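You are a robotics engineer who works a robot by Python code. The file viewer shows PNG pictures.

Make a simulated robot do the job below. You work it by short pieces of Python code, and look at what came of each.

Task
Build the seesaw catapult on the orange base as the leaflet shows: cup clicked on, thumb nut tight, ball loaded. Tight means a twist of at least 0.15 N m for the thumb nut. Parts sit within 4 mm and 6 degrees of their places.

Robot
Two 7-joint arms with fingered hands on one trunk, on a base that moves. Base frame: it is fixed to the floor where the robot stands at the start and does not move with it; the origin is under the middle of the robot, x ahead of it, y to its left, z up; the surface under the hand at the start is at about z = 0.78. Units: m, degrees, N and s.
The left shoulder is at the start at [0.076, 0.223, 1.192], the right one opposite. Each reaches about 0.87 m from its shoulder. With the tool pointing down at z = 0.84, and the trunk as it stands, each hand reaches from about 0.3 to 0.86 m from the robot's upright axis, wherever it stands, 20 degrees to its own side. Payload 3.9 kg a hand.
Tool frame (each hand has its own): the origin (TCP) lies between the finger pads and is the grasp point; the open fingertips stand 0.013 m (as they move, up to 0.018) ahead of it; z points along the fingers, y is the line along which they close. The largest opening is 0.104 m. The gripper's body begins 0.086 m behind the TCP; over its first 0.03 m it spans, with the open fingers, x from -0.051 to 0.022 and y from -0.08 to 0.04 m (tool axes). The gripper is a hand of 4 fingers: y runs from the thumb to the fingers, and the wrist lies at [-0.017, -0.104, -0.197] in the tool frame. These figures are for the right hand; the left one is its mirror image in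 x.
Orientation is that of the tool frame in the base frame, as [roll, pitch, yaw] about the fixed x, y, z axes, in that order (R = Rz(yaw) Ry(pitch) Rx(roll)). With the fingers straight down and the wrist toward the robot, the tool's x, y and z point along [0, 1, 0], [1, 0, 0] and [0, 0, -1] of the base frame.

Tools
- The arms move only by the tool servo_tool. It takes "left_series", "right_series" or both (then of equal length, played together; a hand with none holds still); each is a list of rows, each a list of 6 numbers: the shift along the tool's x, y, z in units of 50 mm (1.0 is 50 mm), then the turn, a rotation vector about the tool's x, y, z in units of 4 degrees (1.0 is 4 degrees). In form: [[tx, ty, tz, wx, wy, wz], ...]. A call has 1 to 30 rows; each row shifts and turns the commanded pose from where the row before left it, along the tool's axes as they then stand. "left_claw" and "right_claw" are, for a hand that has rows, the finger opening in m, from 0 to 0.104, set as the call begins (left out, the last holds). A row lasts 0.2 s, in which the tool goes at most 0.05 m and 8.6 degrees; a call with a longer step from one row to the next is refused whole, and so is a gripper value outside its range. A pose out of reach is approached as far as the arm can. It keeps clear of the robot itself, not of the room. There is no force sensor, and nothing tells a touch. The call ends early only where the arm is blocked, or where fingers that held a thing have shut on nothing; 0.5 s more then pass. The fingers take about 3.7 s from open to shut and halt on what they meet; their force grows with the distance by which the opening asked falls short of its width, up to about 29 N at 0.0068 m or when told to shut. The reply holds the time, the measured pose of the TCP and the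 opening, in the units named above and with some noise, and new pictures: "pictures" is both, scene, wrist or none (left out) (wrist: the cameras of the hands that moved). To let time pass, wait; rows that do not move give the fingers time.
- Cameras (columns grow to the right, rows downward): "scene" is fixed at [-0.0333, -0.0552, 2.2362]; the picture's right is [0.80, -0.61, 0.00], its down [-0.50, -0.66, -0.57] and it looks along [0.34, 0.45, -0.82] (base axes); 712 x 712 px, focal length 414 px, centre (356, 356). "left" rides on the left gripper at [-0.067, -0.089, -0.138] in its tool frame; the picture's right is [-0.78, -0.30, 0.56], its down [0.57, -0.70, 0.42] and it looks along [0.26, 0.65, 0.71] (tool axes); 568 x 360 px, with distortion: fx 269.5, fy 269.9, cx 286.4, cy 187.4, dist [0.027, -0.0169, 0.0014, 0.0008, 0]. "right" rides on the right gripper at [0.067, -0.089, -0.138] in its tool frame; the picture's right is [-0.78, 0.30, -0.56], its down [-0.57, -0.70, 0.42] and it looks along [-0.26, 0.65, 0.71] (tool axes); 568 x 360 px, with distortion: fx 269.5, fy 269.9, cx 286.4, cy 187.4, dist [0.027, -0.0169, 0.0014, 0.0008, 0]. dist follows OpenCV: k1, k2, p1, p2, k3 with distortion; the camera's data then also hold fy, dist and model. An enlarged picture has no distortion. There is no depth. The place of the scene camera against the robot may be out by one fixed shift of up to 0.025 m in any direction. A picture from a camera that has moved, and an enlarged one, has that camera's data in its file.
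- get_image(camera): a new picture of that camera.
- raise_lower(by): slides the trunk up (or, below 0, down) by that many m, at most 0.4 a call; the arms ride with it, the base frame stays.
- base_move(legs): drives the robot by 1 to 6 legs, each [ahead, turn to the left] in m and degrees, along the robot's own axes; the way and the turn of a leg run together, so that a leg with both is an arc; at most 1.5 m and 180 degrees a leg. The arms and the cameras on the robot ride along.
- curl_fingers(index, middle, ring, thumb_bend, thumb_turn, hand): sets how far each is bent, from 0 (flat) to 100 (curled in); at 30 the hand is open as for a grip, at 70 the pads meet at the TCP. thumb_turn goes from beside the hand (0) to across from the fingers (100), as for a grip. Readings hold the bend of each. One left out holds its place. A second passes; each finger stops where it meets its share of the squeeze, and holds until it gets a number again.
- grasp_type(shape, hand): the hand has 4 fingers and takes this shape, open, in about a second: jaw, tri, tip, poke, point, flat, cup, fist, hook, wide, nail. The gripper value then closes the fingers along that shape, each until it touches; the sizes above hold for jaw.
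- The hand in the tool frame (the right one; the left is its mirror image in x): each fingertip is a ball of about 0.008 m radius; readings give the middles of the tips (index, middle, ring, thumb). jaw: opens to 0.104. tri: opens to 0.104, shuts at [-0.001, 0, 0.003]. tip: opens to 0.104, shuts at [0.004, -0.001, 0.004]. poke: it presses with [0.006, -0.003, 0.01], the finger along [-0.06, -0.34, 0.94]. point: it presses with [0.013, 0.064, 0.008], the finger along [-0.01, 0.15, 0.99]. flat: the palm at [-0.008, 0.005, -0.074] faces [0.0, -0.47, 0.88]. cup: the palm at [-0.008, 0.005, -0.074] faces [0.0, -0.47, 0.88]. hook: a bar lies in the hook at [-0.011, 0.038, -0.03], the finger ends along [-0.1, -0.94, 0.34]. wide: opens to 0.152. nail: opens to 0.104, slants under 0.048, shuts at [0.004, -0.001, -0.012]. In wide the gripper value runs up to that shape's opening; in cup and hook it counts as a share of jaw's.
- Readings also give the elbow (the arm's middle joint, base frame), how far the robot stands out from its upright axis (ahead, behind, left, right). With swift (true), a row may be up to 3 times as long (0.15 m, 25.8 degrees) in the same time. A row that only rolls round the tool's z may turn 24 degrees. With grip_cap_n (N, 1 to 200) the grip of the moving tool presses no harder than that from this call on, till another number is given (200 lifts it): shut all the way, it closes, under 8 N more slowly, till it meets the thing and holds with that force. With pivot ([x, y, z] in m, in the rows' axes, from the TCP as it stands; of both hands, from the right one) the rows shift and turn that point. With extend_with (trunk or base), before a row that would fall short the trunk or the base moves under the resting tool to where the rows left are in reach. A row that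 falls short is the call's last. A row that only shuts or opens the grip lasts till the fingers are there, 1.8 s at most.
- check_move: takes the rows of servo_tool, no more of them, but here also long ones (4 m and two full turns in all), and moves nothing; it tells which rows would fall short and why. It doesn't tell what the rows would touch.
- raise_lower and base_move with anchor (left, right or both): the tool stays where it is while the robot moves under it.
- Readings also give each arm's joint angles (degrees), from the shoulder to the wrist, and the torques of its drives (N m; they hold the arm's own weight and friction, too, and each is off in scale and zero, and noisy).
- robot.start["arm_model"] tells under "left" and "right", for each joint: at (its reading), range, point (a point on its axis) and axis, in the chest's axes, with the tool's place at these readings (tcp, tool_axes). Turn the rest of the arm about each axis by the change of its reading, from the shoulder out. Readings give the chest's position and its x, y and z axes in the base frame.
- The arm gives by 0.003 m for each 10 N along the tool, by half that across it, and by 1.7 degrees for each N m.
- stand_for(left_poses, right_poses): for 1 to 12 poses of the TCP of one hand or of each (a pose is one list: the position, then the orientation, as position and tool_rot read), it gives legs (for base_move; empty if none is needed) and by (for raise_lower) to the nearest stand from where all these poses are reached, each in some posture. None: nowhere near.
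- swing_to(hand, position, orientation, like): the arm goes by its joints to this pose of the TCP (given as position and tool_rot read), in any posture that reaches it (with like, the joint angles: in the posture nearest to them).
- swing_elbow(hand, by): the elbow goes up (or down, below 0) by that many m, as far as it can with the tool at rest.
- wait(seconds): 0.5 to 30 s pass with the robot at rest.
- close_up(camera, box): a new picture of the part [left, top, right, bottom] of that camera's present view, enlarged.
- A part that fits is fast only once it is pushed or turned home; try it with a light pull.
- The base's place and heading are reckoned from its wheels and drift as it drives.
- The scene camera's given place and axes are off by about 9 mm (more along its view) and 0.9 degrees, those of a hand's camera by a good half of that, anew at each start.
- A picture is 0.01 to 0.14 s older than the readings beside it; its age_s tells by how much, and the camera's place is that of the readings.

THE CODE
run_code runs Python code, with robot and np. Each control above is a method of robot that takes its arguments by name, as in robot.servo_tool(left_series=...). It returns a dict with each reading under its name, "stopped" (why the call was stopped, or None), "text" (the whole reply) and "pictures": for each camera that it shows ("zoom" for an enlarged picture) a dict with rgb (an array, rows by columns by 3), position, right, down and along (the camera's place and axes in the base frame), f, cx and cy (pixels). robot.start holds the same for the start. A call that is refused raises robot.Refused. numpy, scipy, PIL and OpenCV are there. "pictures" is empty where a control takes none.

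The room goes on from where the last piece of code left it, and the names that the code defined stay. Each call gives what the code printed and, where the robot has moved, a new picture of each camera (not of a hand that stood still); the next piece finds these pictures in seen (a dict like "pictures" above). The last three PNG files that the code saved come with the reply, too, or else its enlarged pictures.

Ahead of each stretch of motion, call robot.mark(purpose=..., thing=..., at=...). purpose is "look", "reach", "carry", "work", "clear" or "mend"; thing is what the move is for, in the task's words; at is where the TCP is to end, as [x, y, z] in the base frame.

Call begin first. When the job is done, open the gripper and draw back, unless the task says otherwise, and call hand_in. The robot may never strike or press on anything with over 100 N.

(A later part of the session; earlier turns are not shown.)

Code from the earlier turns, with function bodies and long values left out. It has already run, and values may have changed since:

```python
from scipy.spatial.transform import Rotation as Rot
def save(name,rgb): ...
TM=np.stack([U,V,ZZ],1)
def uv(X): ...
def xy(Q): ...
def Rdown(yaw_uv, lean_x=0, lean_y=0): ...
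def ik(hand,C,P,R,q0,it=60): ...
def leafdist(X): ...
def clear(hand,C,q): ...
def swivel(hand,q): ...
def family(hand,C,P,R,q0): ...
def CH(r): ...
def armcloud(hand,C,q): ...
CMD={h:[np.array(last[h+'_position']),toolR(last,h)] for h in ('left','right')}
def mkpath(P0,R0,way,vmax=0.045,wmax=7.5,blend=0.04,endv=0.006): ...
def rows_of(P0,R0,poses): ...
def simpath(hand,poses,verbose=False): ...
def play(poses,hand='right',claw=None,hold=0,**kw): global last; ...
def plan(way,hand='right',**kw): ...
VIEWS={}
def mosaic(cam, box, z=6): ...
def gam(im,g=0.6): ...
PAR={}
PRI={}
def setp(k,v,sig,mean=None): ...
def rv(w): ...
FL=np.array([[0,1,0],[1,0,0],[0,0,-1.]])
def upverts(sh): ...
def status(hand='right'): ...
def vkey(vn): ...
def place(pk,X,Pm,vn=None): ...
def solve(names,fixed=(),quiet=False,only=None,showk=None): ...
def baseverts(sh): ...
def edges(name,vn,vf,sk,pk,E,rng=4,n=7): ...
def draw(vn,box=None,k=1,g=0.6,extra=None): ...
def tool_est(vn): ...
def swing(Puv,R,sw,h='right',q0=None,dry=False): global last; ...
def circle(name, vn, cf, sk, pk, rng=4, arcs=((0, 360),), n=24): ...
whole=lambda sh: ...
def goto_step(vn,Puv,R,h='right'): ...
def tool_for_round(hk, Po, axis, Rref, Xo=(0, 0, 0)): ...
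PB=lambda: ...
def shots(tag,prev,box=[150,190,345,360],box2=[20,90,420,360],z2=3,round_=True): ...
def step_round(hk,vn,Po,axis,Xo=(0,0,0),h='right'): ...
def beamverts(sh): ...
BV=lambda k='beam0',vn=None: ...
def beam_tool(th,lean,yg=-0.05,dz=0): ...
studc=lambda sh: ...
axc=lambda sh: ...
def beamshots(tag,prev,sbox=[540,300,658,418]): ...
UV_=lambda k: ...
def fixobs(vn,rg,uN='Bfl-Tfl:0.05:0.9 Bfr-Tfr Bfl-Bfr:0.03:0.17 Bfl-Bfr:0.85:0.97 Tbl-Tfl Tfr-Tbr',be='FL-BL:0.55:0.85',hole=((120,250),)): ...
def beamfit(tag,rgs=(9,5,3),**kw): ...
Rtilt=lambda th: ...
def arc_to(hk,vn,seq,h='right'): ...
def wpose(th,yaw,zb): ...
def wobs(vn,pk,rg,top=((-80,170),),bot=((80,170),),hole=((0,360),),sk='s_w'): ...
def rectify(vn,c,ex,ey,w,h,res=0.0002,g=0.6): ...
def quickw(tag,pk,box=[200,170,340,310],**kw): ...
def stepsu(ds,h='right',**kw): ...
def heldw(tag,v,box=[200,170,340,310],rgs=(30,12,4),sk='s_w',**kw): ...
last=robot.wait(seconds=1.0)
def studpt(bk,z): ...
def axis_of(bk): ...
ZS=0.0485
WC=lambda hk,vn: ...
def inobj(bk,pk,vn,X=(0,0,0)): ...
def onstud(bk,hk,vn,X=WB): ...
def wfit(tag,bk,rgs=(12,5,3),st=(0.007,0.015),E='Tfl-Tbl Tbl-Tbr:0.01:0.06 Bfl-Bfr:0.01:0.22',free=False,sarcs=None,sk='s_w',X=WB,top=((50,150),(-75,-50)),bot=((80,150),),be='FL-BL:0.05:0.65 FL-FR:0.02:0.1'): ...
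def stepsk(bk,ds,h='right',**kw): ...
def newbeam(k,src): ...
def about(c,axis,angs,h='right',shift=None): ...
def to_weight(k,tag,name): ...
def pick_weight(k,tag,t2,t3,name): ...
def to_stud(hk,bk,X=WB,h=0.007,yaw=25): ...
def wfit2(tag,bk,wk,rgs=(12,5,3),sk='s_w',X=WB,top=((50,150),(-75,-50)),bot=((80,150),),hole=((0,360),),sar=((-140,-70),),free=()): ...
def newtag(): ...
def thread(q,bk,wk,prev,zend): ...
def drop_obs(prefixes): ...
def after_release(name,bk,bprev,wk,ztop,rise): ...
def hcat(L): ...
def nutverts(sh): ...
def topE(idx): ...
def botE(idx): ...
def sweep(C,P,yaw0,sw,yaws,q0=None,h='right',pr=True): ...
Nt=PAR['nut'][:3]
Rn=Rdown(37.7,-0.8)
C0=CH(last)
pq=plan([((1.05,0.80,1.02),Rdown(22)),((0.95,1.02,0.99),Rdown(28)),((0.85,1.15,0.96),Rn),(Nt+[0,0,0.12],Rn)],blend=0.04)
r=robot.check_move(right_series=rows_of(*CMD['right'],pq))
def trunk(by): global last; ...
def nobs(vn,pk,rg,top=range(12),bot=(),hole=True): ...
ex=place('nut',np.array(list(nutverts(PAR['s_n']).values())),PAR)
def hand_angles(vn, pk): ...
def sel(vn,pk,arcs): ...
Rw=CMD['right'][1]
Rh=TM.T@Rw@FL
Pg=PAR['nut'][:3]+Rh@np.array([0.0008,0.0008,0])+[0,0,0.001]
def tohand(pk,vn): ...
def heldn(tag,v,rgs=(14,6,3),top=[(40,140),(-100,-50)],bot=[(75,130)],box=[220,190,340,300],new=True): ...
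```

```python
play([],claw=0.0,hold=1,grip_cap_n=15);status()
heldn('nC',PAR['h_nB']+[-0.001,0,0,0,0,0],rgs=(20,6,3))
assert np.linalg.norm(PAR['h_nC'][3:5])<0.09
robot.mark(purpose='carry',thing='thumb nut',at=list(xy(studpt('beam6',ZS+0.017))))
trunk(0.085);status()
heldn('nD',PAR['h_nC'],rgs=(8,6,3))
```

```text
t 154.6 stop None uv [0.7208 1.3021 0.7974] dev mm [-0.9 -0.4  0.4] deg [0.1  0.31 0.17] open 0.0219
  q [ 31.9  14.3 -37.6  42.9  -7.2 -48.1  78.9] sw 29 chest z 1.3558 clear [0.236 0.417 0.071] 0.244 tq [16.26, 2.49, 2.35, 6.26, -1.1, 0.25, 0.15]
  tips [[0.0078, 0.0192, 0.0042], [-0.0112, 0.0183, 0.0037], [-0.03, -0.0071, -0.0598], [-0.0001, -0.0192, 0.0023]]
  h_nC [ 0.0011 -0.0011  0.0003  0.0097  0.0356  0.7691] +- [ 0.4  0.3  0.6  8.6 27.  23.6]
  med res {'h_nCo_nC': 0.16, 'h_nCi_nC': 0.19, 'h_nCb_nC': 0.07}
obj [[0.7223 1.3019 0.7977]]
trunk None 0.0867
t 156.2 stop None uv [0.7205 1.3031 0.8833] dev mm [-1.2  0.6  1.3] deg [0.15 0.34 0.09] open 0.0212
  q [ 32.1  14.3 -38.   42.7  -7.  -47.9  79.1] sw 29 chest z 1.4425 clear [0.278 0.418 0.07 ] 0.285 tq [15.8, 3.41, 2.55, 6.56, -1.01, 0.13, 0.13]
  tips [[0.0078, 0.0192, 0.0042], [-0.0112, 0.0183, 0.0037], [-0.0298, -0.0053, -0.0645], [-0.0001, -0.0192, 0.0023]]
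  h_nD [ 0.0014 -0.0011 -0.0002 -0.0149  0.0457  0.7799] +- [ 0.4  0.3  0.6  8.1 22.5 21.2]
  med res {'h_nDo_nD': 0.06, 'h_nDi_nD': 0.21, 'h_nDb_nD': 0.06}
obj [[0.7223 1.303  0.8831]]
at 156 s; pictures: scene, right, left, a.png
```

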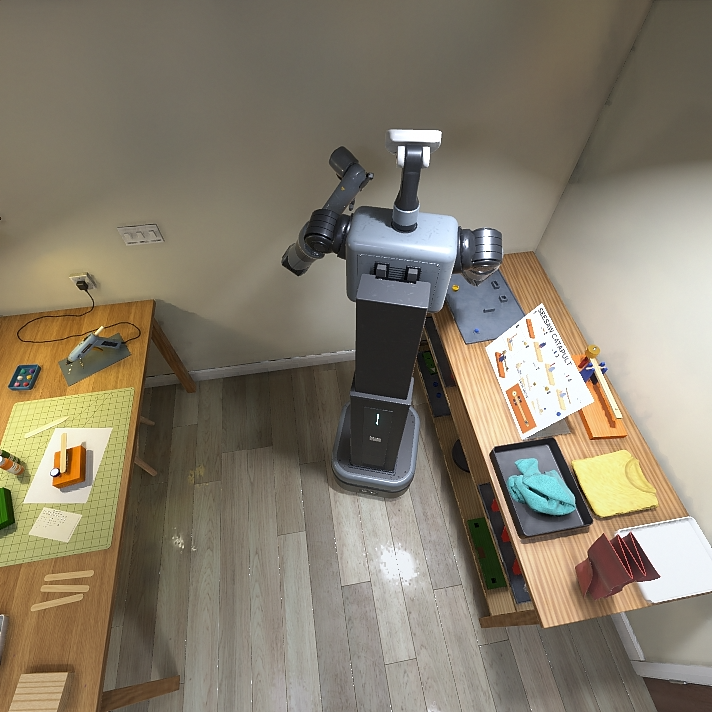

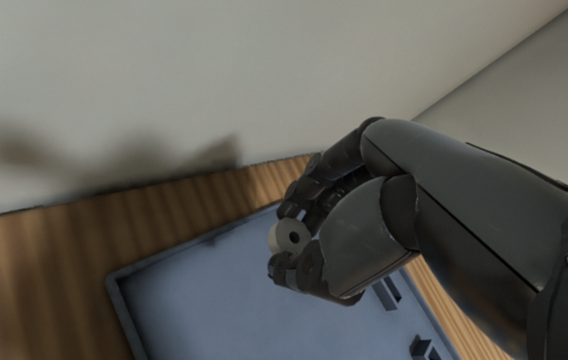

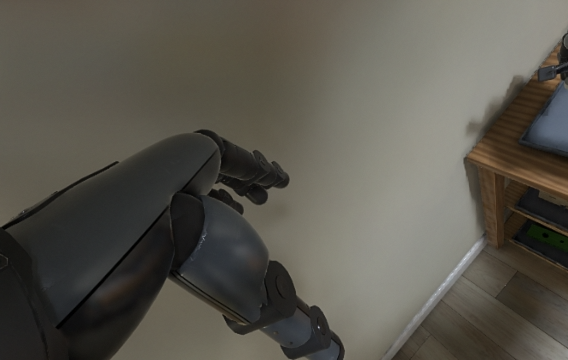

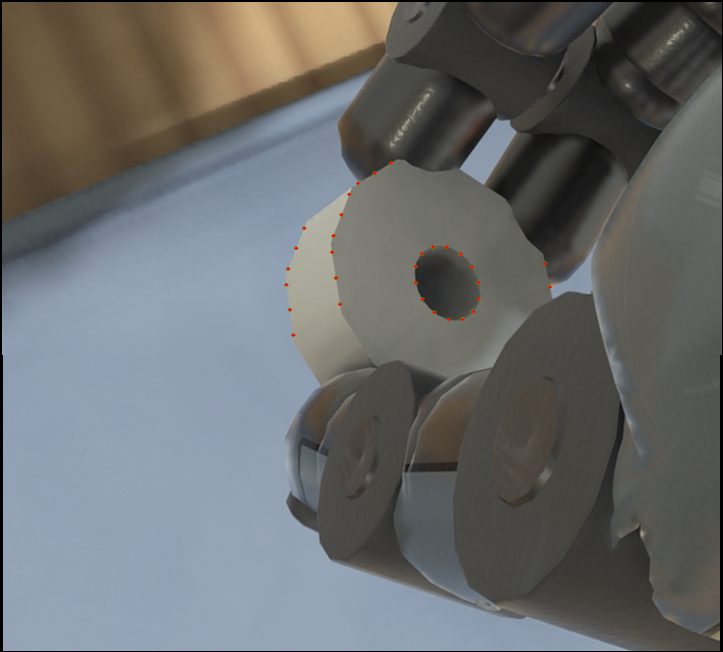

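```python
NB=(0,0,-0.016)
tgt=tool_for_round('h_nD',studpt('beam6',ZS+0.008),axis_of('beam6'),Rdown(62),NB);print(tgt[0])
def simfrom(q,P0,R0,way,**kw):
    C=CH(last);m=np.ones(4);em=0
    for P,R in mkpath(xy(np.array(P0)),R0,[(xy(np.array(p,float)),R) for p,R in way],**kw):
        q,e=ik('right',C,P,R,q);m=np.minimum(m,np.r_[clear('right',C,q),leafdist(armcloud('right',C,q)).min()]);em=max(e,em)
    print('   min',np.round(m,3),'e %.4f'%em,np.round(q),round(swivel('right',q)));return q
Pm_=(0.93,1.06,1.0);Rm_=Rdown(42)
way=[(tgt[0]+[-0.015,0.09,0.035],Rdown(55)),(tgt[0]+[0,0,0.018],tgt[1]),tgt]
for sw in (10,20,30):
    F=[q for q in family('right',CH(last),xy(np.array(Pm_)),Rm_,last['right_joint angles']) if q[5]<0];q1=min(F,key=lambda q:abs(swivel('right',q)-sw));print(sw,np.round(q1))
    simfrom(q1,Pm_,Rm_,way,blend=0.025,vmax=0.04)
swing(Pm_,Rm_,20,dry=True)
```

```text
[1.0636 0.6917 0.9653]
10 [  3.  15.  21.  91.   7. -62.   9.]
   min [0.084 0.072 0.328 0.095] e 0.0002 [-13.  47.  50.  47.  76. -66. -69.] 40
20 [ -0.  21.  15.  91.  11. -61.  16.]
   min [0.084 0.072 0.328 0.095] e 0.0002 [-16.  49.  45.  48.  83. -63. -68.] 51
30 [ -3.  28.  10.  92.  14. -59.  23.]
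   min [0.084 0.072 0.328 0.095] e 0.0003 [-18.  52.  39.  48.  90. -60. -68.] 61
[ -0.  21.  15.  91.  11. -61.  16.]
  0.00 [0.7208 1.3032 0.8848] z [ 0.01  0.01 -1.  ] tipsmax [0.801 1.346 0.886] [0.278 0.418 0.07 ]
  0.12 [0.7275 1.285  0.885 ] z [-0.05 -0.01 -1.  ] tipsmax [0.807 1.328 0.888] [0.263 0.409 0.088]
  0.25 [0.7419 1.2654 0.8899] z [-0.1  -0.01 -1.  ] tipsmax [0.821 1.309 0.896] [0.247 0.392 0.107]
  0.38 [0.7635 1.243  0.8989] z [-0.13 -0.01 -0.99] tipsmax [0.842 1.287 0.906] [0.231 0.369 0.129]
  0.50 [0.7912 1.2168 0.9116] z [-0.14 -0.01 -0.99] tipsmax [0.87  1.261 0.919] [0.215 0.341 0.156]
  0.62 [0.8235 1.1857 0.9277] z [-0.13 -0.   -0.99] tipsmax [0.902 1.23  0.934] [0.202 0.308 0.187]
  0.75 [0.8587 1.1491 0.9476] z [-0.11  0.01 -0.99] tipsmax [0.938 1.194 0.953] [0.193 0.274 0.224]
  0.88 [0.8949 1.1071 0.9716] z [-0.06  0.01 -1.  ] tipsmax [0.974 1.153 0.974] [0.168 0.24  0.266]
  1.00 [0.93   1.06   1.0001] z [-0. -0. -1.] tipsmax [1.009 1.107 1.   ] [0.144 0.208 0.312]
at 156 s; pictures: none, as the robot has not moved
```

```python
swing(Pm_,Rm_,20);status()
pp=plan(way,blend=0.025,vmax=0.04);simpath('right',pp)
r=robot.check_move(right_series=rows_of(*CMD['right'],pp));assert 'every row is in reach' in r['text'],r['text']
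play(pp);status()
t=newtag();shots(t,None,box=[170,180,350,360])
heldn(t+'1',PAR['h_nD'],rgs=(8,6,3),new=False)
def ring(pk,r,z,vn=None,n=36,c=(0,0)):
    a_=np.linspace(0,2*np.pi,n,endpoint=False);return place(pk,np.c_[c[0]+r*np.cos(a_),c[1]+r*np.sin(a_),z+0*a_],PAR,vn)
save('a.png',draw(t+'1',g=0.8,extra=np.vstack([ring('wC',0.022,0),ring('wA',0.022,-0.01)])))
save('b.png',draw(t+'3',[200,160,450,420],3.2))
save('c.png',gam(VIEWS[t+'2']['rgb'],0.8))
```

```text
t 158.3 stop None uv [0.9301 1.059  0.9998] dev mm [ 0.1 -1.  -0.2] deg [0.2  0.13 0.18] open 0.0214
  q [ -0.1  21.   15.8  91.4  11.  -61.1  15.8] sw 21 chest z 1.4423 clear [0.144 0.207 0.313] 0.149 tq [9.93, 8.09, 2.09, 8.24, -1.04, 0.66, 0.19]
  tips [[0.0078, 0.0192, 0.0042], [-0.0112, 0.0183, 0.0037], [-0.0301, -0.0041, -0.0651], [0.0015, -0.0188, 0.0038]]
sim: n 13 min clear [0.084 0.072 0.328 0.095] err 0.0002 q [-16.  49.  45.  48.  83. -63. -68.] sw 50
t 161.4 stop None uv [1.0647 0.6919 0.9642] dev mm [ 1.   0.2 -1.1] deg [ 0.16 -0.02  0.28] open 0.0212
  q [-15.2  49.1  45.4  47.4  81.6 -63.3 -67.8] sw 49 chest z 1.4423 clear [0.088 0.07  0.671] 0.150 tq [0.45, 16.71, 4.01, 6.5, -0.16, 0.33, 0.17]
  tips [[0.0078, 0.0192, 0.0042], [-0.0112, 0.0183, 0.0037], [-0.0301, -0.0041, -0.0651], [0.0006, -0.019, 0.003]]
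  h_n10_1 [ 0.0006 -0.001   0.0001 -0.0137  0.0413  0.773 ] +- [ 0.4  0.2  0.6  8.1 21.  21.2]
  med res {'h_n10_1o_n10_1': 0.18, 'h_n10_1i_n10_1': 0.07, 'h_n10_1b_n10_1': 0.04}
obj [[1.0659 0.692  0.9643]]
at 161 s; pictures: scene, right, a.png, b.png, c.png
```

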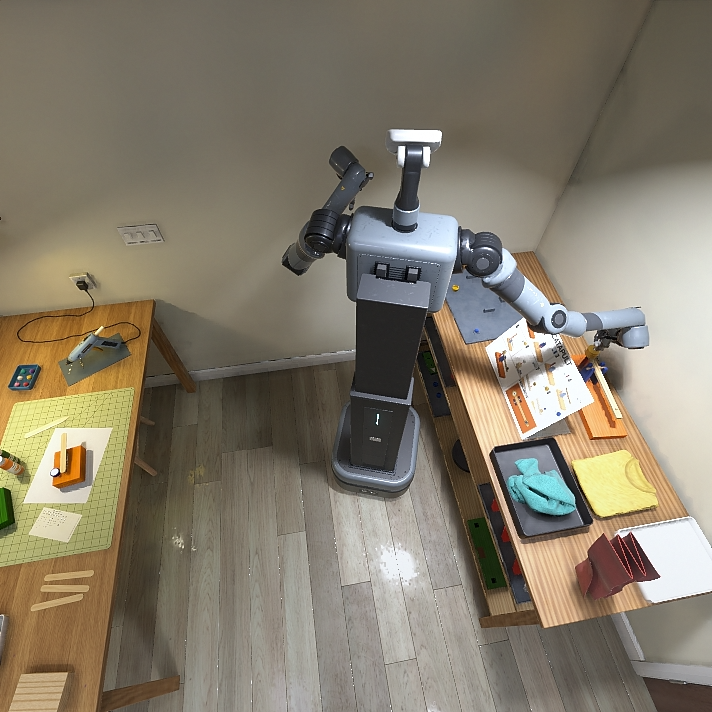

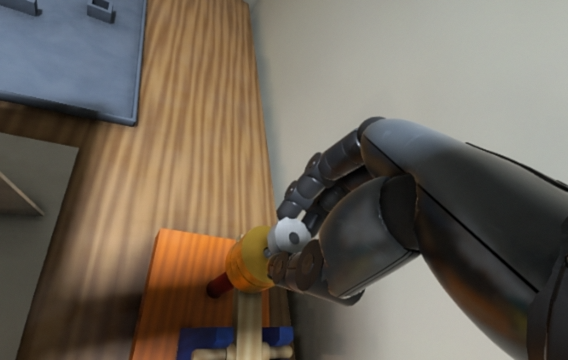

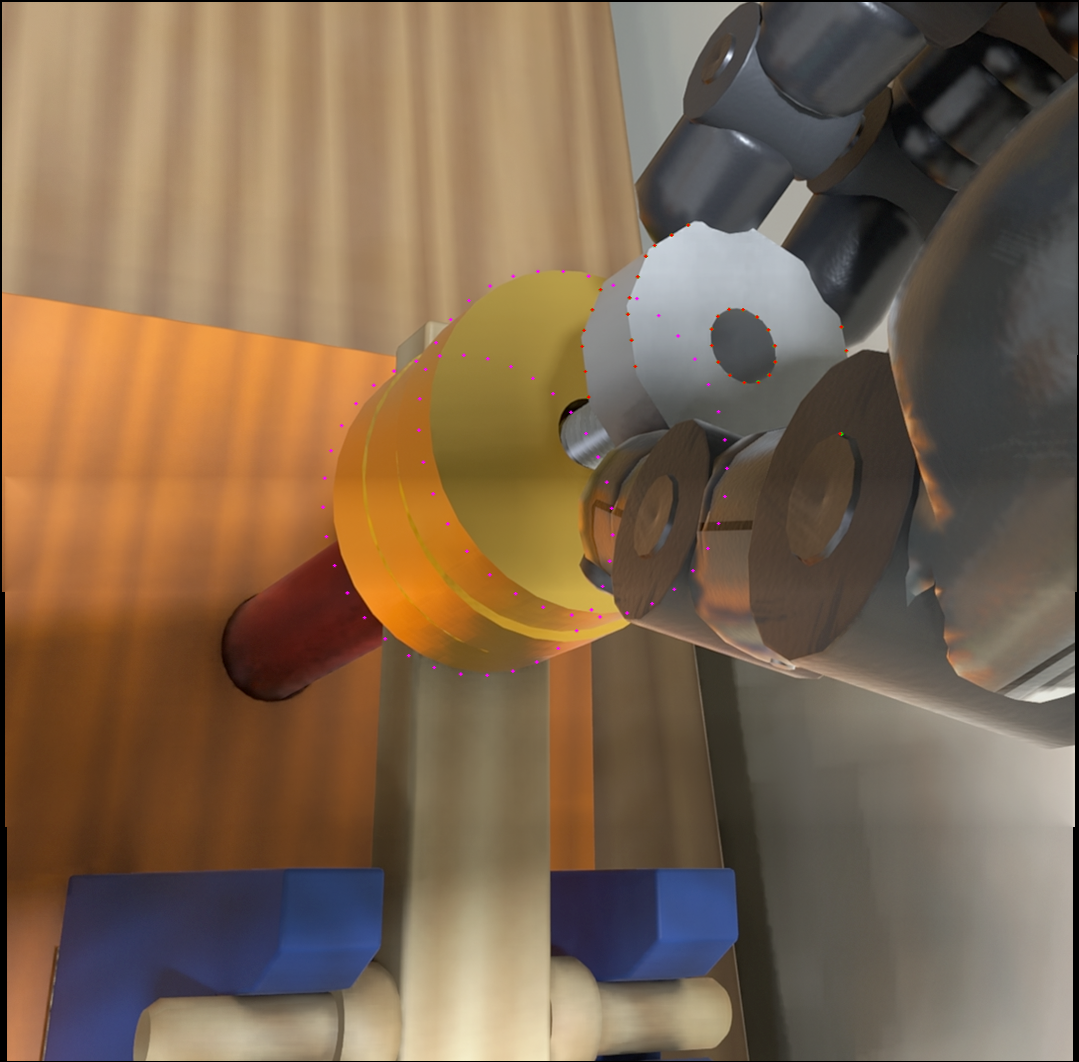

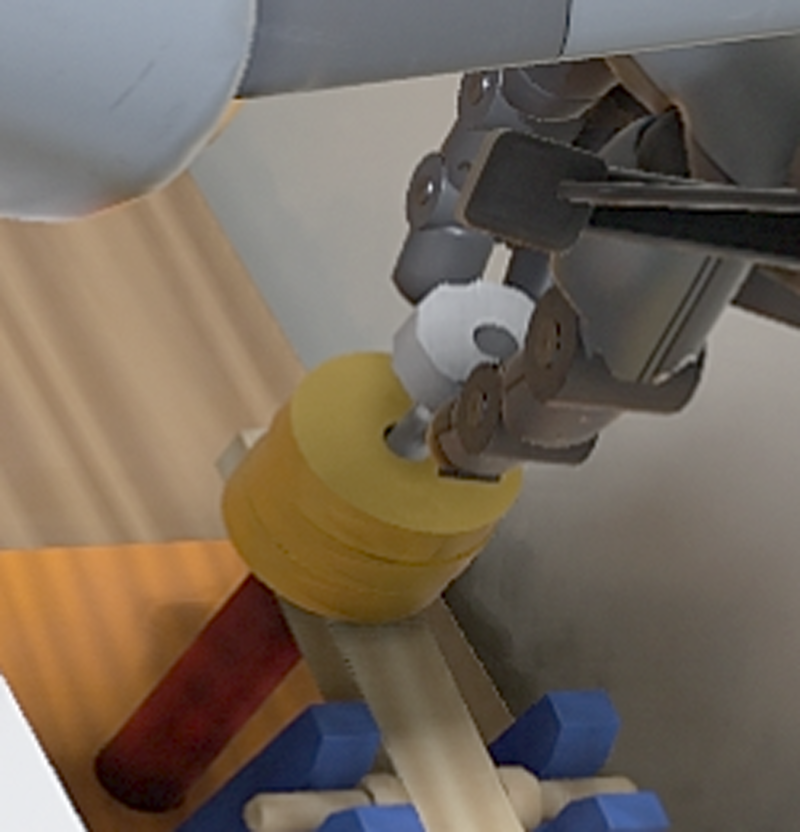

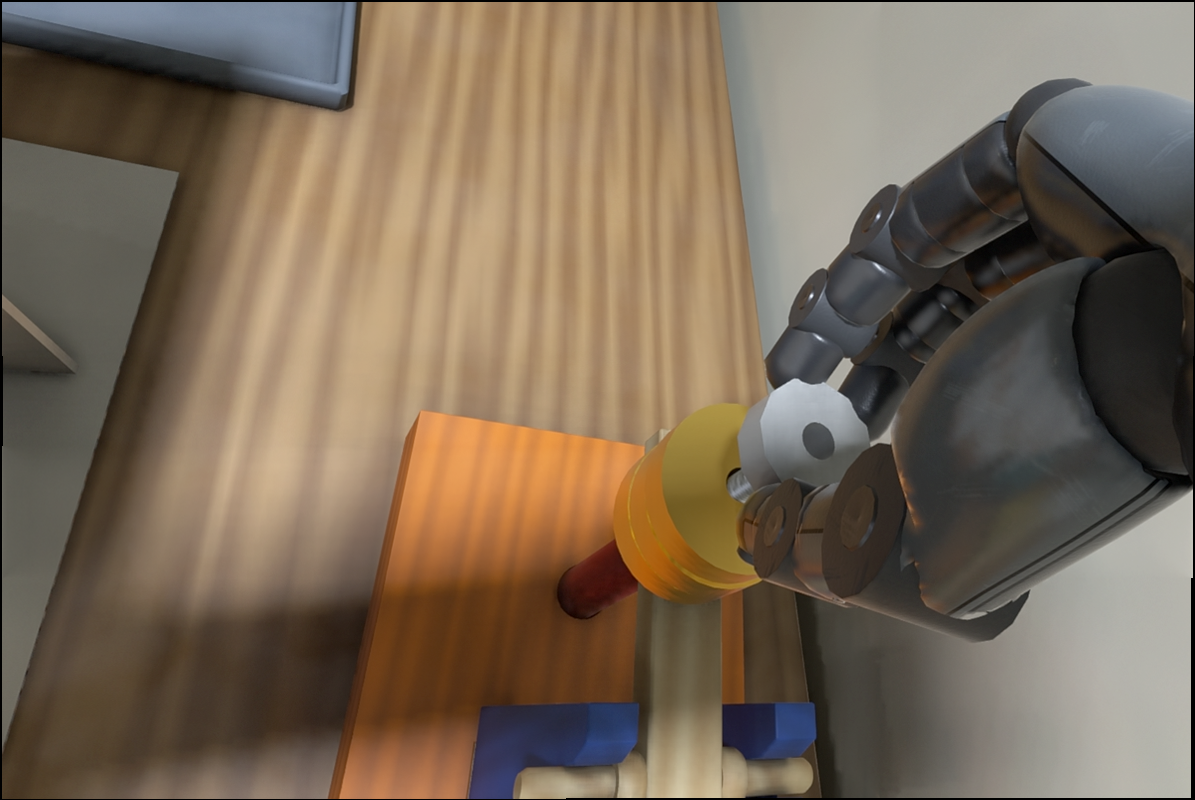

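```python
def yawof(R): 
    y=TM.T@R[:,1];return np.degrees(np.arctan2(y[1],y[0]))
def selw(vn,pk,arcs):
    a_=np.radians(30*np.arange(12)+15);Q=place(pk,np.c_[np.cos(a_),np.sin(a_),0*a_],PAR,vn)-place(pk,[0,0,0],PAR,vn);A=np.degrees(np.arctan2(Q[:,1],Q[:,0]))
    return [i for i in range(12) if any((A[i]-a)%360<=(b-a) for a,b in arcs)]
def nfit(tag,bk='beam6',sc=[(90,190)],scb=[(120,190)],up=True,base='FL-BL:0.5:0.95 BL-BR:0.01:0.2',rgs=(12,5,3)):
    a,b,c=tag+'1',tag+'3',tag+'2';hk='h_'+a;yw=yawof(CMD['right'][1])
    for rg in rgs:
        N=nobs(a,hk,min(rg,4),top=sel(a,hk,[(40,140),(-100,-50)]),bot=sel(a,hk,[(75,130)]))
        N+=wobs(a,'wC',rg,top=((yw+40,yw+150),),bot=None,hole=None)
        if base: N+=['be_'+c];edges(N[-1],c,baseverts,'s_base','base',base,min(rg,7))
        if up: N+=['uN_'+a];edges(N[-1],a,upverts,'s_up','upN','Bfl-Bbl Bbl-Tbl Tbl-Ibl',rg)
        if rg<10 and sc: N+=nobs(b,hk,2.5,top=selw(b,hk,sc),bot=selw(b,hk,scb))+wobs(b,'wC',2,top=((60,270),),bot=None,hole=None)
        solve(N,only=[hk,vkey(a)],quiet=rg>3)
    q=onstud(bk,hk,a,NB);save('a.png',draw(a,[200,100,1000,750],g=0.8));save('b.png',draw(b,[240,200,420,380],4));return q
print(baseverts(PAR['s_base']))
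q=nfit(t,base='FL-BL:0.05:0.45 FL-FR:0.02:0.25');save('c.png',draw(t+'2',g=0.8))
```

```text
{'BL': (np.float64(0.06471751586451124), np.float64(0.11981840560744812), 0), 'BR': (np.float64(0.06471751586451124), np.float64(-0.2402276242970803), 0), 'FR': (np.float64(-0.06471751586451124), np.float64(-0.2402276242970803), 0), 'FL': (np.float64(-0.06471751586451124), np.float64(0.11981840560744812), 0), 'H': (0, np.float64(0.061968172077635594), 0), 'FRb': (np.float64(-0.06471751586451124), np.float64(-0.2402276242970803), np.float64(-0.02862647223022607)), 'Ffl': (np.float64(0.017501273714669793), np.float64(0.015398496374992968), 0), 'Ffld': (np.float64(0.017501273714669793), np.float64(0.015398496374992968), np.float64(-0.022368693525891103)), 'Ffr': (np.float64(0.017501273714669793), np.float64(-0.015398496374992968), 0), 'Ffrd': (np.float64(0.017501273714669793), np.float64(-0.015398496374992968), np.float64(-0.022368693525891103)), 'Fbl': (np.float64(0.030328413017534153), np.float64(0.015398496374992968), 0), 'Fbld': (np.float64(0.030328413017534153), np.float64(0.015398496374992968), np.float64(-0.022368693525891103)), 'Fbr': (np.float64(0.030328413017534153), np.float64(-0.015398496374992968), 0), 'Fbrd': (np.float64(0.030328413017534153), np.float64(-0.015398496374992968), np.float64(-0.022368693525891103)), 'Nfl': (np.float64(-0.030328413017534153), np.float64(0.015398496374992968), 0), 'Nfld': (np.float64(-0.030328413017534153), np.float64(0.015398496374992968), np.float64(-0.022368693525891103)), 'Nfr': (np.float64(-0.030328413017534153), np.float64(-0.015398496374992968), 0), 'Nfrd': (np.float64(-0.030328413017534153), np.float64(-0.015398496374992968), np.float64(-0.022368693525891103)), 'Nbl': (np.float64(-0.017501273714669793), np.float64(0.015398496374992968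), 0), 'Nbld': (np.float64(-0.017501273714669793), np.float64(0.015398496374992968), np.float64(-0.022368693525891103)), 'Nbr': (np.float64(-0.017501273714669793), np.float64(-0.015398496374992968), 0), 'Nbrd': (np.float64(-0.017501273714669793), np.float64(-0.015398496374992968), np.float64(-0.022368693525891103))}
  h_n10_1 [ 0.0009 -0.0011 -0.0002 -0.0146  0.0383  0.7668] +- [ 0.3  0.2  0.5  7.2 16.5 18.8]
  v_r161.4 [-0.0015 -0.0004  0.0003 -0.0007  0.0006 -0.0004] +- [0.3 0.3 0.2 0.8 1.1 1.1]
  med res {'h_n10_1b_n10_1': 0.17, 'wCo_n10_1': 0.78, 'be_n10_2': 0.87, 'uN_n10_1': 0.43, 'h_n10_1o_n10_3': 0.18, 'h_n10_1i_n10_3': 0.24, 'h_n10_1b_n10_3': 0.23, 'wCo_n10_3': 0.14}
underside rel. stud tip mm [-0.75 -0.76  7.06] tilt [ 0.11 -0.2 ]
at 161 s; pictures: a.png, b.png, c.png
```

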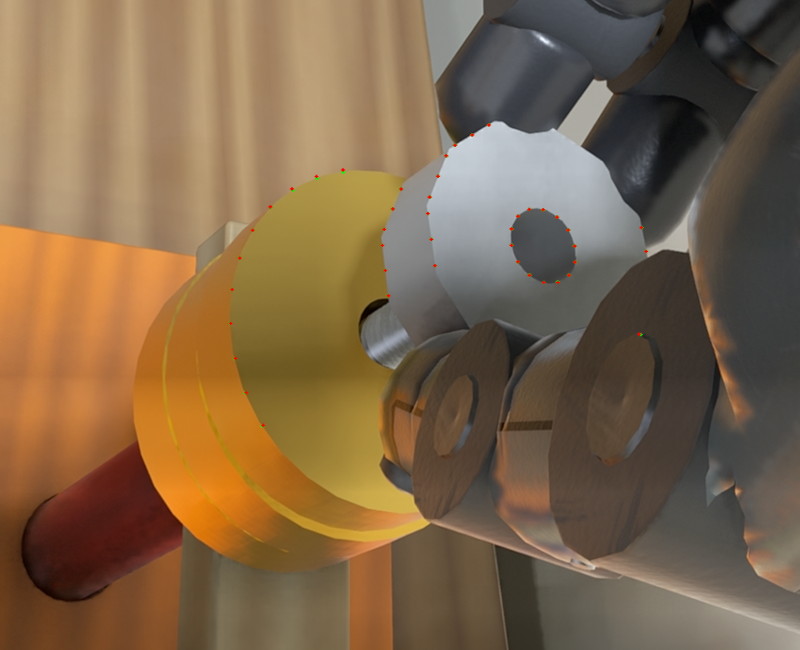

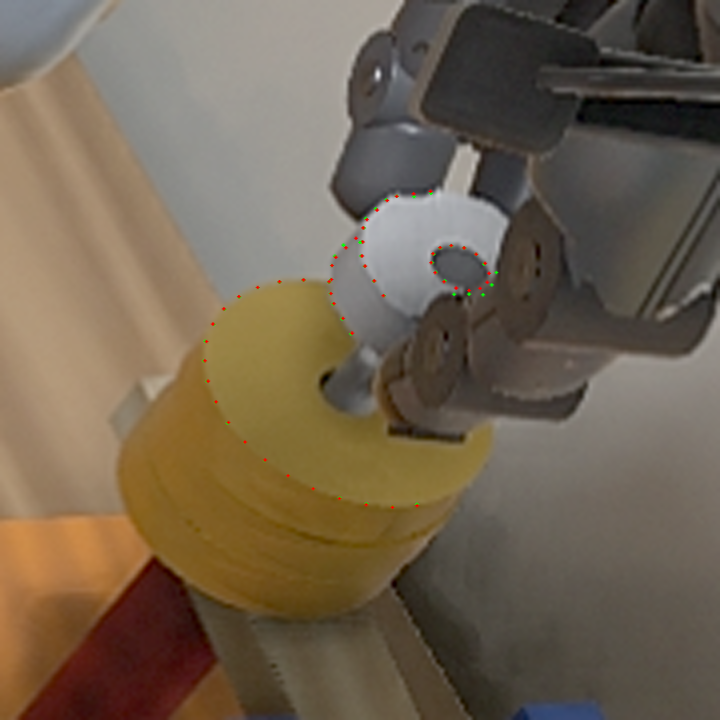

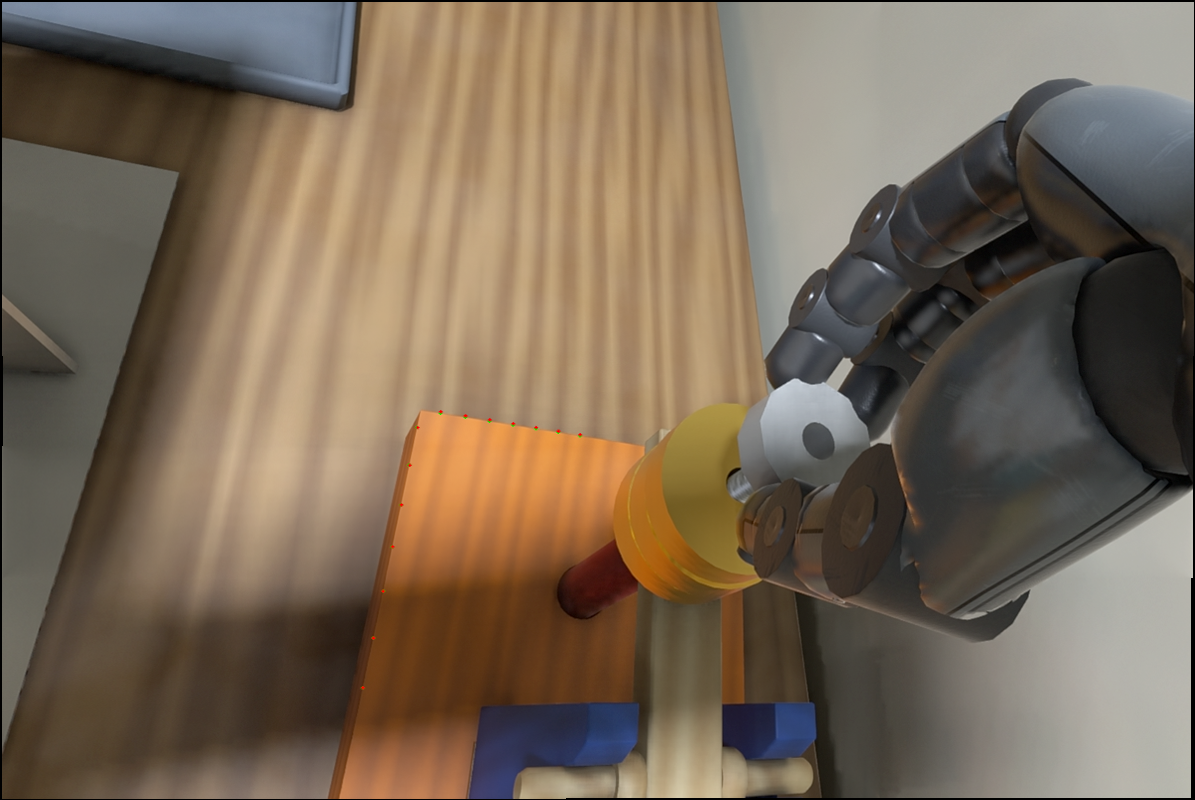

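```python
BE='FL-BL:0.05:0.45 FL-FR:0.02:0.25'
def nshot(prev,**kw):
    t=newtag();shots(t,None,box=[170,180,350,360]);hk='h_'+t+'1';a=t+'1'
    setp(hk,PAR[prev] if isinstance(prev,str) else prev(a),[.02]*3+[.2,.2,.5])
    for rg in (16,8,4):
        PRI[hk][1][:]=[.002,.002,.002,.005,.005,.05] if rg>10 else [.02]*3+[.05,.05,.5]
        solve(nobs(a,hk,rg,top=sel(a,hk,[(40,140),(-100,-50)]),bot=sel(a,hk,[(75,130)]) if rg<10 else ()),only=[hk],quiet=True)
    kw.setdefault('base',BE);q=nfit(t,**kw);return t,q
stepsk('beam6',[(-q[0],-q[1],-(q[2]-1.0)*k) for k in (0.5,1)])
t,q=nshot('h_'+t+'1');status()
if np.hypot(q[0],q[1])<1.2:
    stepsk('beam6',[(-0.7*q[0],-0.7*q[1],-z) for z in np.linspace(0,q[2]+2.5,4)[1:]])
    t,q=nshot('h_'+t+'1');status()
```

```text
h_n11_1 [ 0.0008 -0.001  -0.0001 -0.0127  0.0386  0.7661] +- [ 0.3  0.2  0.5  7.2 16.  18.7]
  v_r162.4 [ 0.0003 -0.0009  0.0006 -0.0006 -0.0016 -0.0021] +- [0.3 0.3 0.2 0.9 1.1 1.2]
  med res {'h_n11_1b_n11_1': 0.08, 'wCo_n11_1': 2.02, 'be_n11_2': 1.5, 'uN_n11_1': 0.66, 'h_n11_1o_n11_3': 0.13, 'h_n11_1i_n11_3': 0.27, 'h_n11_1b_n11_3': 0.22, 'wCo_n11_3': 0.14}
underside rel. stud tip mm [ 0.48 -0.34  1.17] tilt [ 0.21 -0.12]
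t 162.4 stop None uv [1.0639 0.6929 0.9576] dev mm [-0.6  0.6 -1.7] deg [ 0.29  0.07 -0.13] open 0.0212
  q [-13.6  49.8  45.   44.3  81.9 -63.3 -70. ] sw 48 chest z 1.4414 clear [0.085 0.07  0.667] 0.147 tq [1.57, 17.8, 3.58, 5.81, 0.06, 0.1, 0.12]
  tips [[0.0078, 0.0192, 0.0042], [-0.0112, 0.0183, 0.0037], [-0.0301, -0.0041, -0.0651], [0.0006, -0.019, 0.003]]
  h_n12_1 [ 0.0008 -0.0011 -0.0002 -0.013   0.039   0.7684] +- [ 0.3  0.2  0.5  7.2 16.3 18.6]
  v_r163.4 [-0.0013 -0.0005  0.0006 -0.001   0.0003 -0.0005] +- [0.3 0.3 0.2 0.8 1.1 1.1]
  med res {'h_n12_1b_n12_1': 0.11, 'wCo_n12_1': 0.95, 'be_n12_2': 0.79, 'uN_n12_1': 0.47, 'h_n12_1o_n12_3': 0.13, 'h_n12_1i_n12_3': 0.14, 'h_n12_1b_n12_3': 0.18, 'wCo_n12_3': 0.09}
underside rel. stud tip mm [-0.14 -0.2  -1.15] tilt [ 0.07 -0.15]
t 163.4 stop None uv [1.065  0.6926 0.9556] dev mm [ 0.9 -0.   0. ] deg [ 0.13 -0.1  -0.22] open 0.0212
  q [-12.9  50.   44.8  43.   81.9 -63.2 -70.8] sw 48 chest z 1.4414 clear [0.083 0.07  0.666] 0.145 tq [0.98, 17.06, 3.55, 6.44, 0.05, 0.23, 0.25]
  tips [[0.0078, 0.0192, 0.0042], [-0.0112, 0.0183, 0.0037], [-0.0301, -0.0041, -0.0651], [0.0006, -0.019, 0.003]]
at 163 s; pictures: scene, right, a.png, b.png
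```

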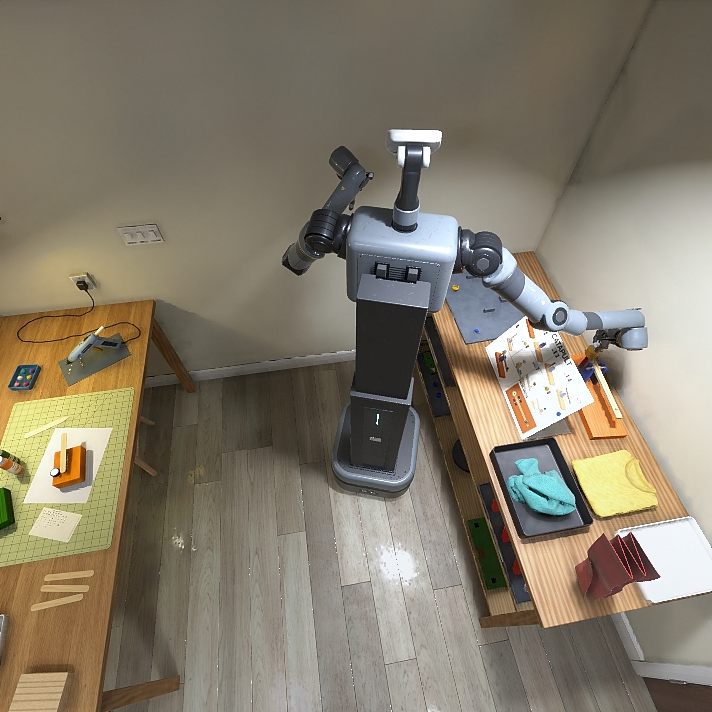

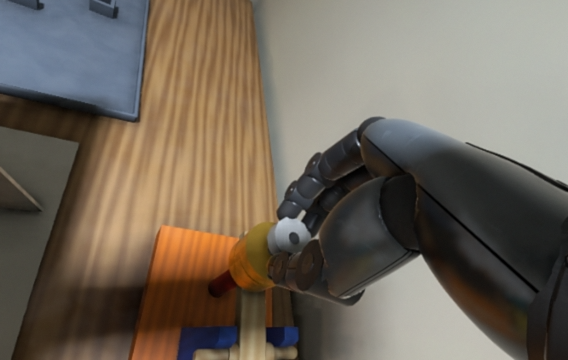

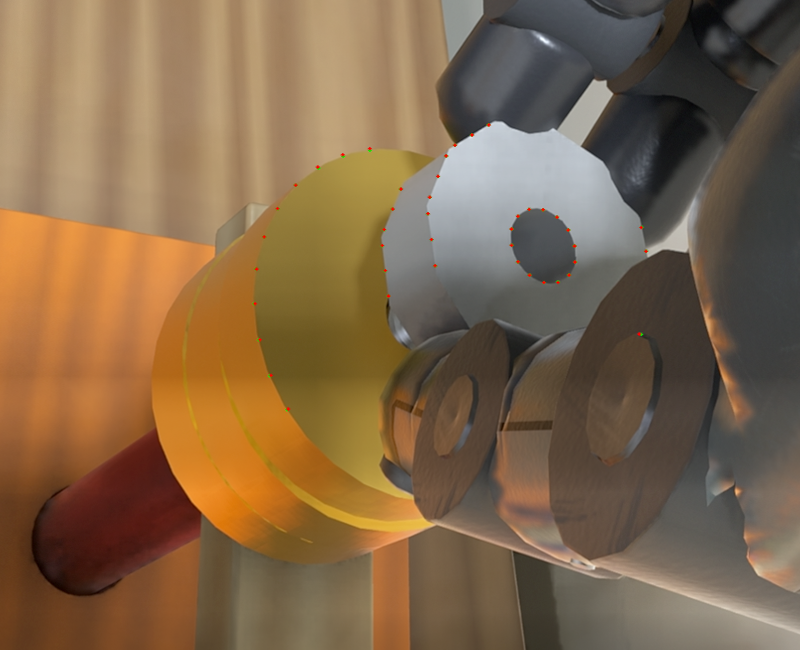

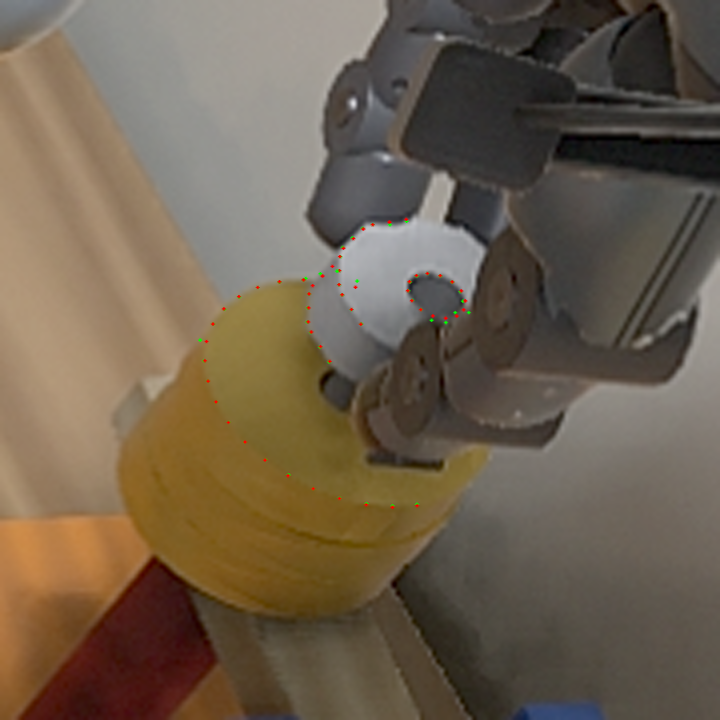

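```python
for i in range(4):
    z0=q[2];h0=PAR['h_'+t+'1'].copy()
    stepsk('beam6',[(-0.5*q[0],-0.5*q[1],-1.3),(-0.5*q[0],-0.5*q[1],-2.5)])
    t,q=nshot('h_'+t+'1');status()
    if z0-q[2]<1.5 or PAR['h_'+t+'1'][2]-h0[2]>0.0005: break
```

```text
h_n13_1 [ 0.001  -0.0009 -0.0004 -0.0115  0.0379  0.7476] +- [ 0.3  0.2  0.5  7.3 17.8 19.3]
  v_r164.2 [-0.0008 -0.0008 -0.0002 -0.0005 -0.0001 -0.0013] +- [0.3 0.3 0.2 0.9 1.1 1.1]
  med res {'h_n13_1b_n13_1': 0.15, 'wCo_n13_1': 1.01, 'be_n13_2': 0.98, 'uN_n13_1': 0.74, 'h_n13_1o_n13_3': 0.31, 'h_n13_1i_n13_3': 0.24, 'h_n13_1b_n13_3': 0.34, 'wCo_n13_3': 0.28}
underside rel. stud tip mm [-0.68  0.21 -3.95] tilt [ 0.24 -0.17]
t 164.2 stop None uv [1.0641 0.6931 0.9538] dev mm [-0.1  0.4  0.7] deg [ 0.22 -0.05 -0.26] open 0.0207
  q [-12.5  50.1  44.7  42.2  81.9 -63.  -71.3] sw 47 chest z 1.4414 clear [0.082 0.07  0.665] 0.143 tq [1.75, 17.59, 3.48, 6.38, 0.11, 0.14, 0.14]
  tips [[0.0078, 0.0192, 0.0042], [-0.0112, 0.0183, 0.0037], [-0.0301, -0.0041, -0.0651], [0.0011, -0.0187, 0.0028]]
  h_n14_1 [ 0.0009 -0.0009 -0.0003 -0.0059  0.0362  0.7489] +- [ 0.3  0.2  0.5  7.2 17.8 19.3]
  v_r164.7 [-0.0005  0.0006  0.001   0.0002 -0.0011 -0.0002] +- [0.3 0.3 0.2 0.9 1.1 1.1]
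  med res {'h_n14_1b_n14_1': 0.1, 'wCo_n14_1': 1.09, 'be_n14_2': 0.98, 'uN_n14_1': 0.65, 'h_n14_1o_n14_3': 0.32, 'h_n14_1i_n14_3': 0.19, 'h_n14_1b_n14_3': 0.22, 'wCo_n14_3': 0.15}
underside rel. stud tip mm [-0.71 -0.02 -5.8 ] tilt [ 0.56 -0.27]
t 164.7 stop None uv [1.0638 0.6912 0.9504] dev mm [-0.7 -1.3 -0.2] deg [ 0.27 -0.02 -0.18] open 0.0207
  q [-11.9  50.3  44.5  41.   82.  -62.9 -72. ] sw 47 chest z 1.4414 clear [0.08  0.07  0.664] 0.141 tq [1.82, 17.79, 3.16, 6.17, 0.12, 0.21, 0.21]
  tips [[0.0078, 0.0192, 0.0042], [-0.0112, 0.0183, 0.0037], [-0.0301, -0.0041, -0.0651], [0.0011, -0.0187, 0.0028]]
  h_n15_1 [ 0.0009 -0.0009 -0.0005 -0.019   0.0367  0.7485] +- [ 0.4  0.2  0.5  8.  19.5 19.5]
  v_r165.5 [-0.0008 -0.0005 -0.0002 -0.0011 -0.0011 -0.0005] +- [0.3 0.3 0.2 0.9 1.1 1.1]
  med res {'h_n15_1b_n15_1': 0.21, 'wCo_n15_1': 0.75, 'be_n15_2': 1.13, 'uN_n15_1': 0.71, 'h_n15_1o_n15_3': 0.13, 'h_n15_1i_n15_3': 0.32, 'h_n15_1b_n15_3': 0.21, 'wCo_n15_3': 0.22}
underside rel. stud tip mm [-0.51 -0.52 -7.8 ] tilt [-0.23 -0.23]
t 165.5 stop None uv [1.064  0.6921 0.9499] dev mm [-0.9 -0.4  1.8] deg [ 0.21 -0.04 -0.2 ] open 0.02
  q [-11.2  50.7  44.4  39.5  82.1 -62.8 -72.9] sw 47 chest z 1.4414 clear [0.079 0.07  0.662] 0.140 tq [2.25, 17.83, 2.88, 5.92, 0.1, 0.25, 0.08]
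  tips [[0.0078, 0.0192, 0.0042], [-0.0112, 0.0183, 0.0037], [-0.0301, -0.0041, -0.0651], [0.0011, -0.0187, 0.0028]]
  h_n16_1 [ 0.0002 -0.0005  0.0008 -0.0098  0.0418  0.7536] +- [ 0.4  0.2  0.5  8.  17.3 19.3]
  v_r166.0 [-0.0012 -0.0007  0.0007  0.0007 -0.0003 -0.0018] +- [0.3 0.3 0.2 0.9 1.1 1.1]
  med res {'h_n16_1b_n16_1': 0.37, 'wCo_n16_1': 0.25, 'be_n16_2': 1.17, 'uN_n16_1': 0.72, 'h_n16_1o_n16_3': 0.28, 'h_n16_1i_n16_3': 0.39, 'h_n16_1b_n16_3': 0.2, 'wCo_n16_3': 0.45}
underside rel. stud tip mm [-0.88 -0.37 -7.52] tilt [0.19 0.  ]
t 166.0 stop None uv [1.0649 0.6929 0.948 ] dev mm [-0.3  0.2  2.4] deg [ 0.19 -0.19 -0.13] open 0.02
  q [-11.   50.6  44.3  39.6  82.  -62.7 -72.9] sw 46 chest z 1.4417 clear [0.079 0.069 0.661] 0.141 tq [1.09, 15.28, 2.42, 5.67, -0.03, 0.09, 0.2]
  tips [[0.0078, 0.0192, 0.0042], [-0.0112, 0.0183, 0.0037], [-0.0301, -0.0041, -0.0651], [-0.0003, -0.0188, 0.0027]]
at 166 s; pictures: scene, right, a.png, b.png
```

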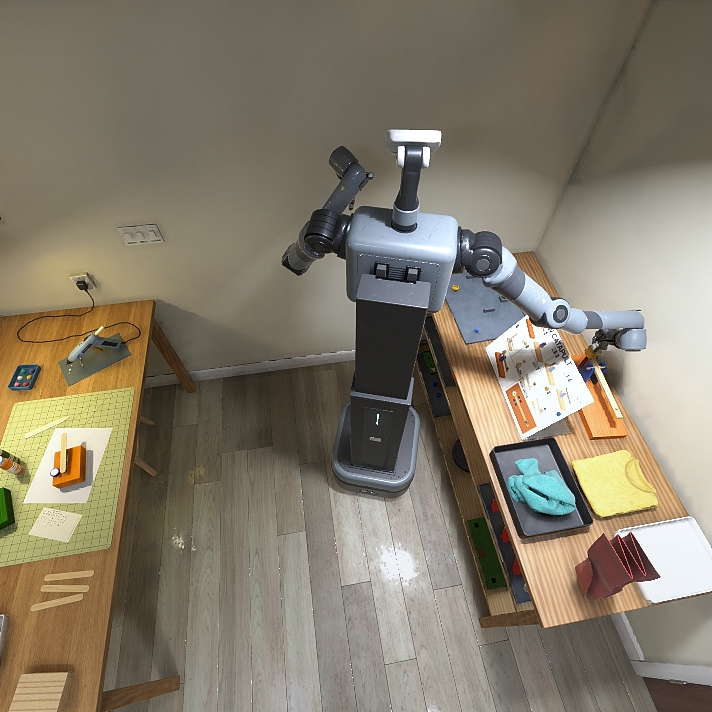

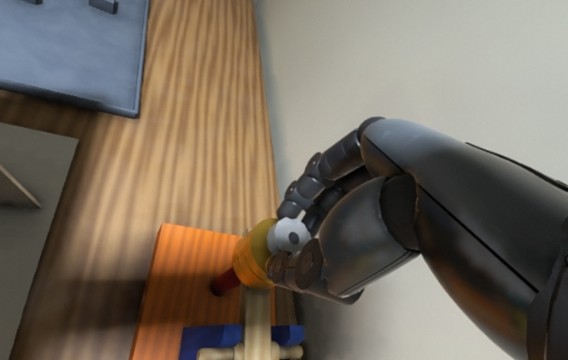

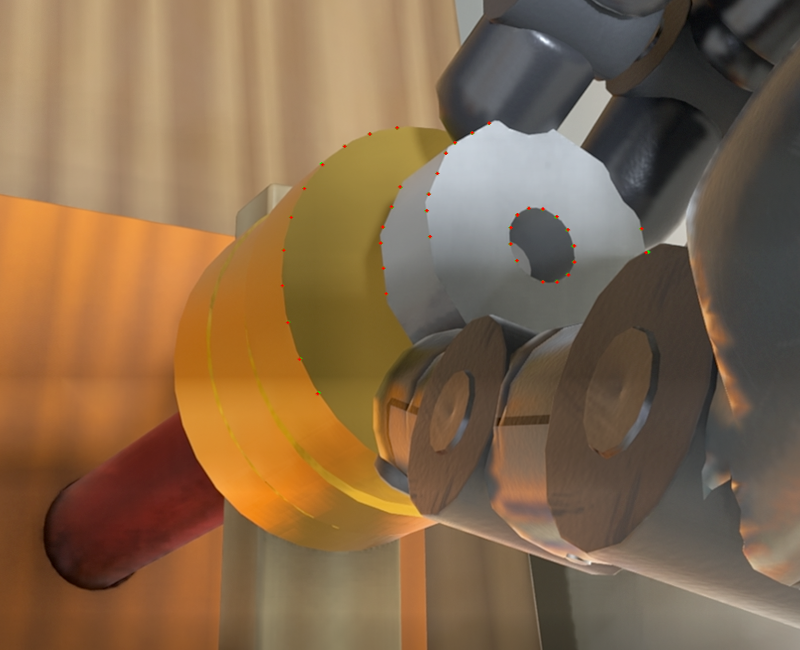

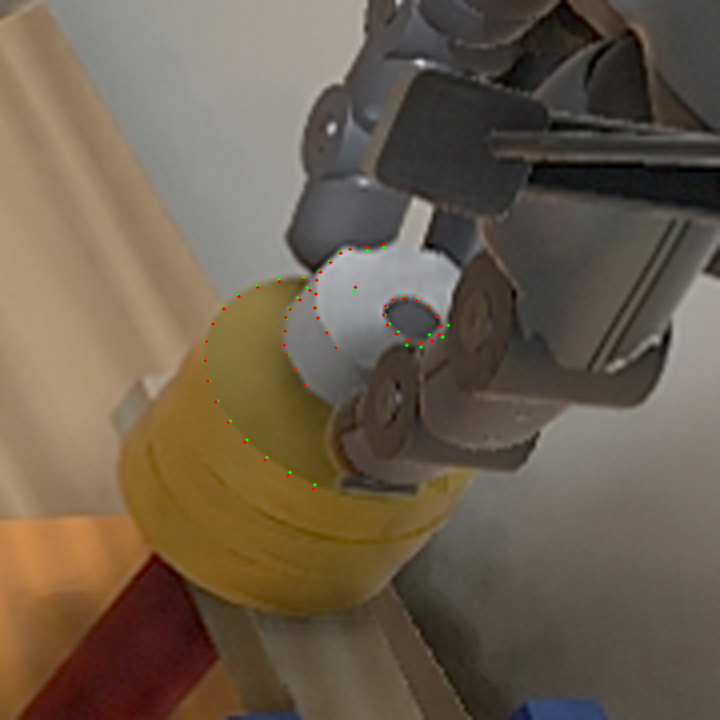

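```python
Rh=TM.T@CMD['right'][1]@FL;h=PAR['h_'+t+'1'];cen=uv(CMD['right'][0])+Rh@(h[:3]+rv(h[3:])@np.array([0,0,-0.005]));print(cen,studpt('beam6',ZS),yawof(CMD['right'][1]))
def angs(total,step=8.0):
    n=int(np.ceil(abs(total)/step))+1;w=np.ones(n);w[0]=w[-1]=0.5;return np.cumsum(w)/w.sum()*total
A=angs(-64);pp=about(cen,(0,0,1),A);simpath('right',pp)
r=robot.check_move(right_series=rows_of(*CMD['right'],pp));assert 'every row is in reach' in r['text'],r['text']
robot.mark(purpose='work',thing='thumb nut',at=[float(x) for x in pp[-1][0]])
play(pp);status()
t,q=nshot('h_'+t+'1',sc=None,up=False,base='FL-BL:0.05:0.9 FL-FR:0.02:0.2');save('c.png',draw(t+'2',g=0.8))
```

```text
[1.0657 0.6926 0.9414] [1.0652 0.6923 0.9411] 61.959747230301886
sim: n 9 min clear [0.053 0.071 0.626 0.06 ] err 0.0003 q [-15.  25.  46.  73.  14. -46.  26.] sw 30
t 168.1 stop None uv [1.0654 0.6948 0.9474] dev mm [-0.2  1.7  1.8] deg [-0.17 -0.09 -0.35] open 0.02
  q [-13.7  24.1  47.2  73.6  12.7 -46.4  24.6] sw 28 chest z 1.4419 clear [0.057 0.08  0.623] 0.064 tq [2.01, 10.82, 2.52, 6.14, -0.67, 0.49, 0.21]
  tips [[0.008, 0.0181, 0.004], [-0.0112, 0.0183, 0.0037], [-0.0301, -0.0041, -0.0651], [-0.0003, -0.0188, 0.0027]]
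  h_n17_1 [ 0.0006 -0.0012  0.0004 -0.0202  0.0531  0.7972] +- [ 0.3  0.2  0.5  8.  18.4 20.9]
  v_r168.1 [-0.0006 -0.0012  0.0003  0.001  -0.0004 -0.0009] +- [0.4 0.3 0.3 1.2 1.2 1.4]
  med res {'h_n17_1o_n17_1': 0.16, 'h_n17_1i_n17_1': 0.18, 'h_n17_1b_n17_1': 0.05, 'wCo_n17_1': 0.43, 'be_n17_2': 1.26}
underside rel. stud tip mm [ 0.01  0.13 -9.01] tilt [0.11 0.18]
at 168 s; pictures: scene, right, a.png, b.png, c.png
```

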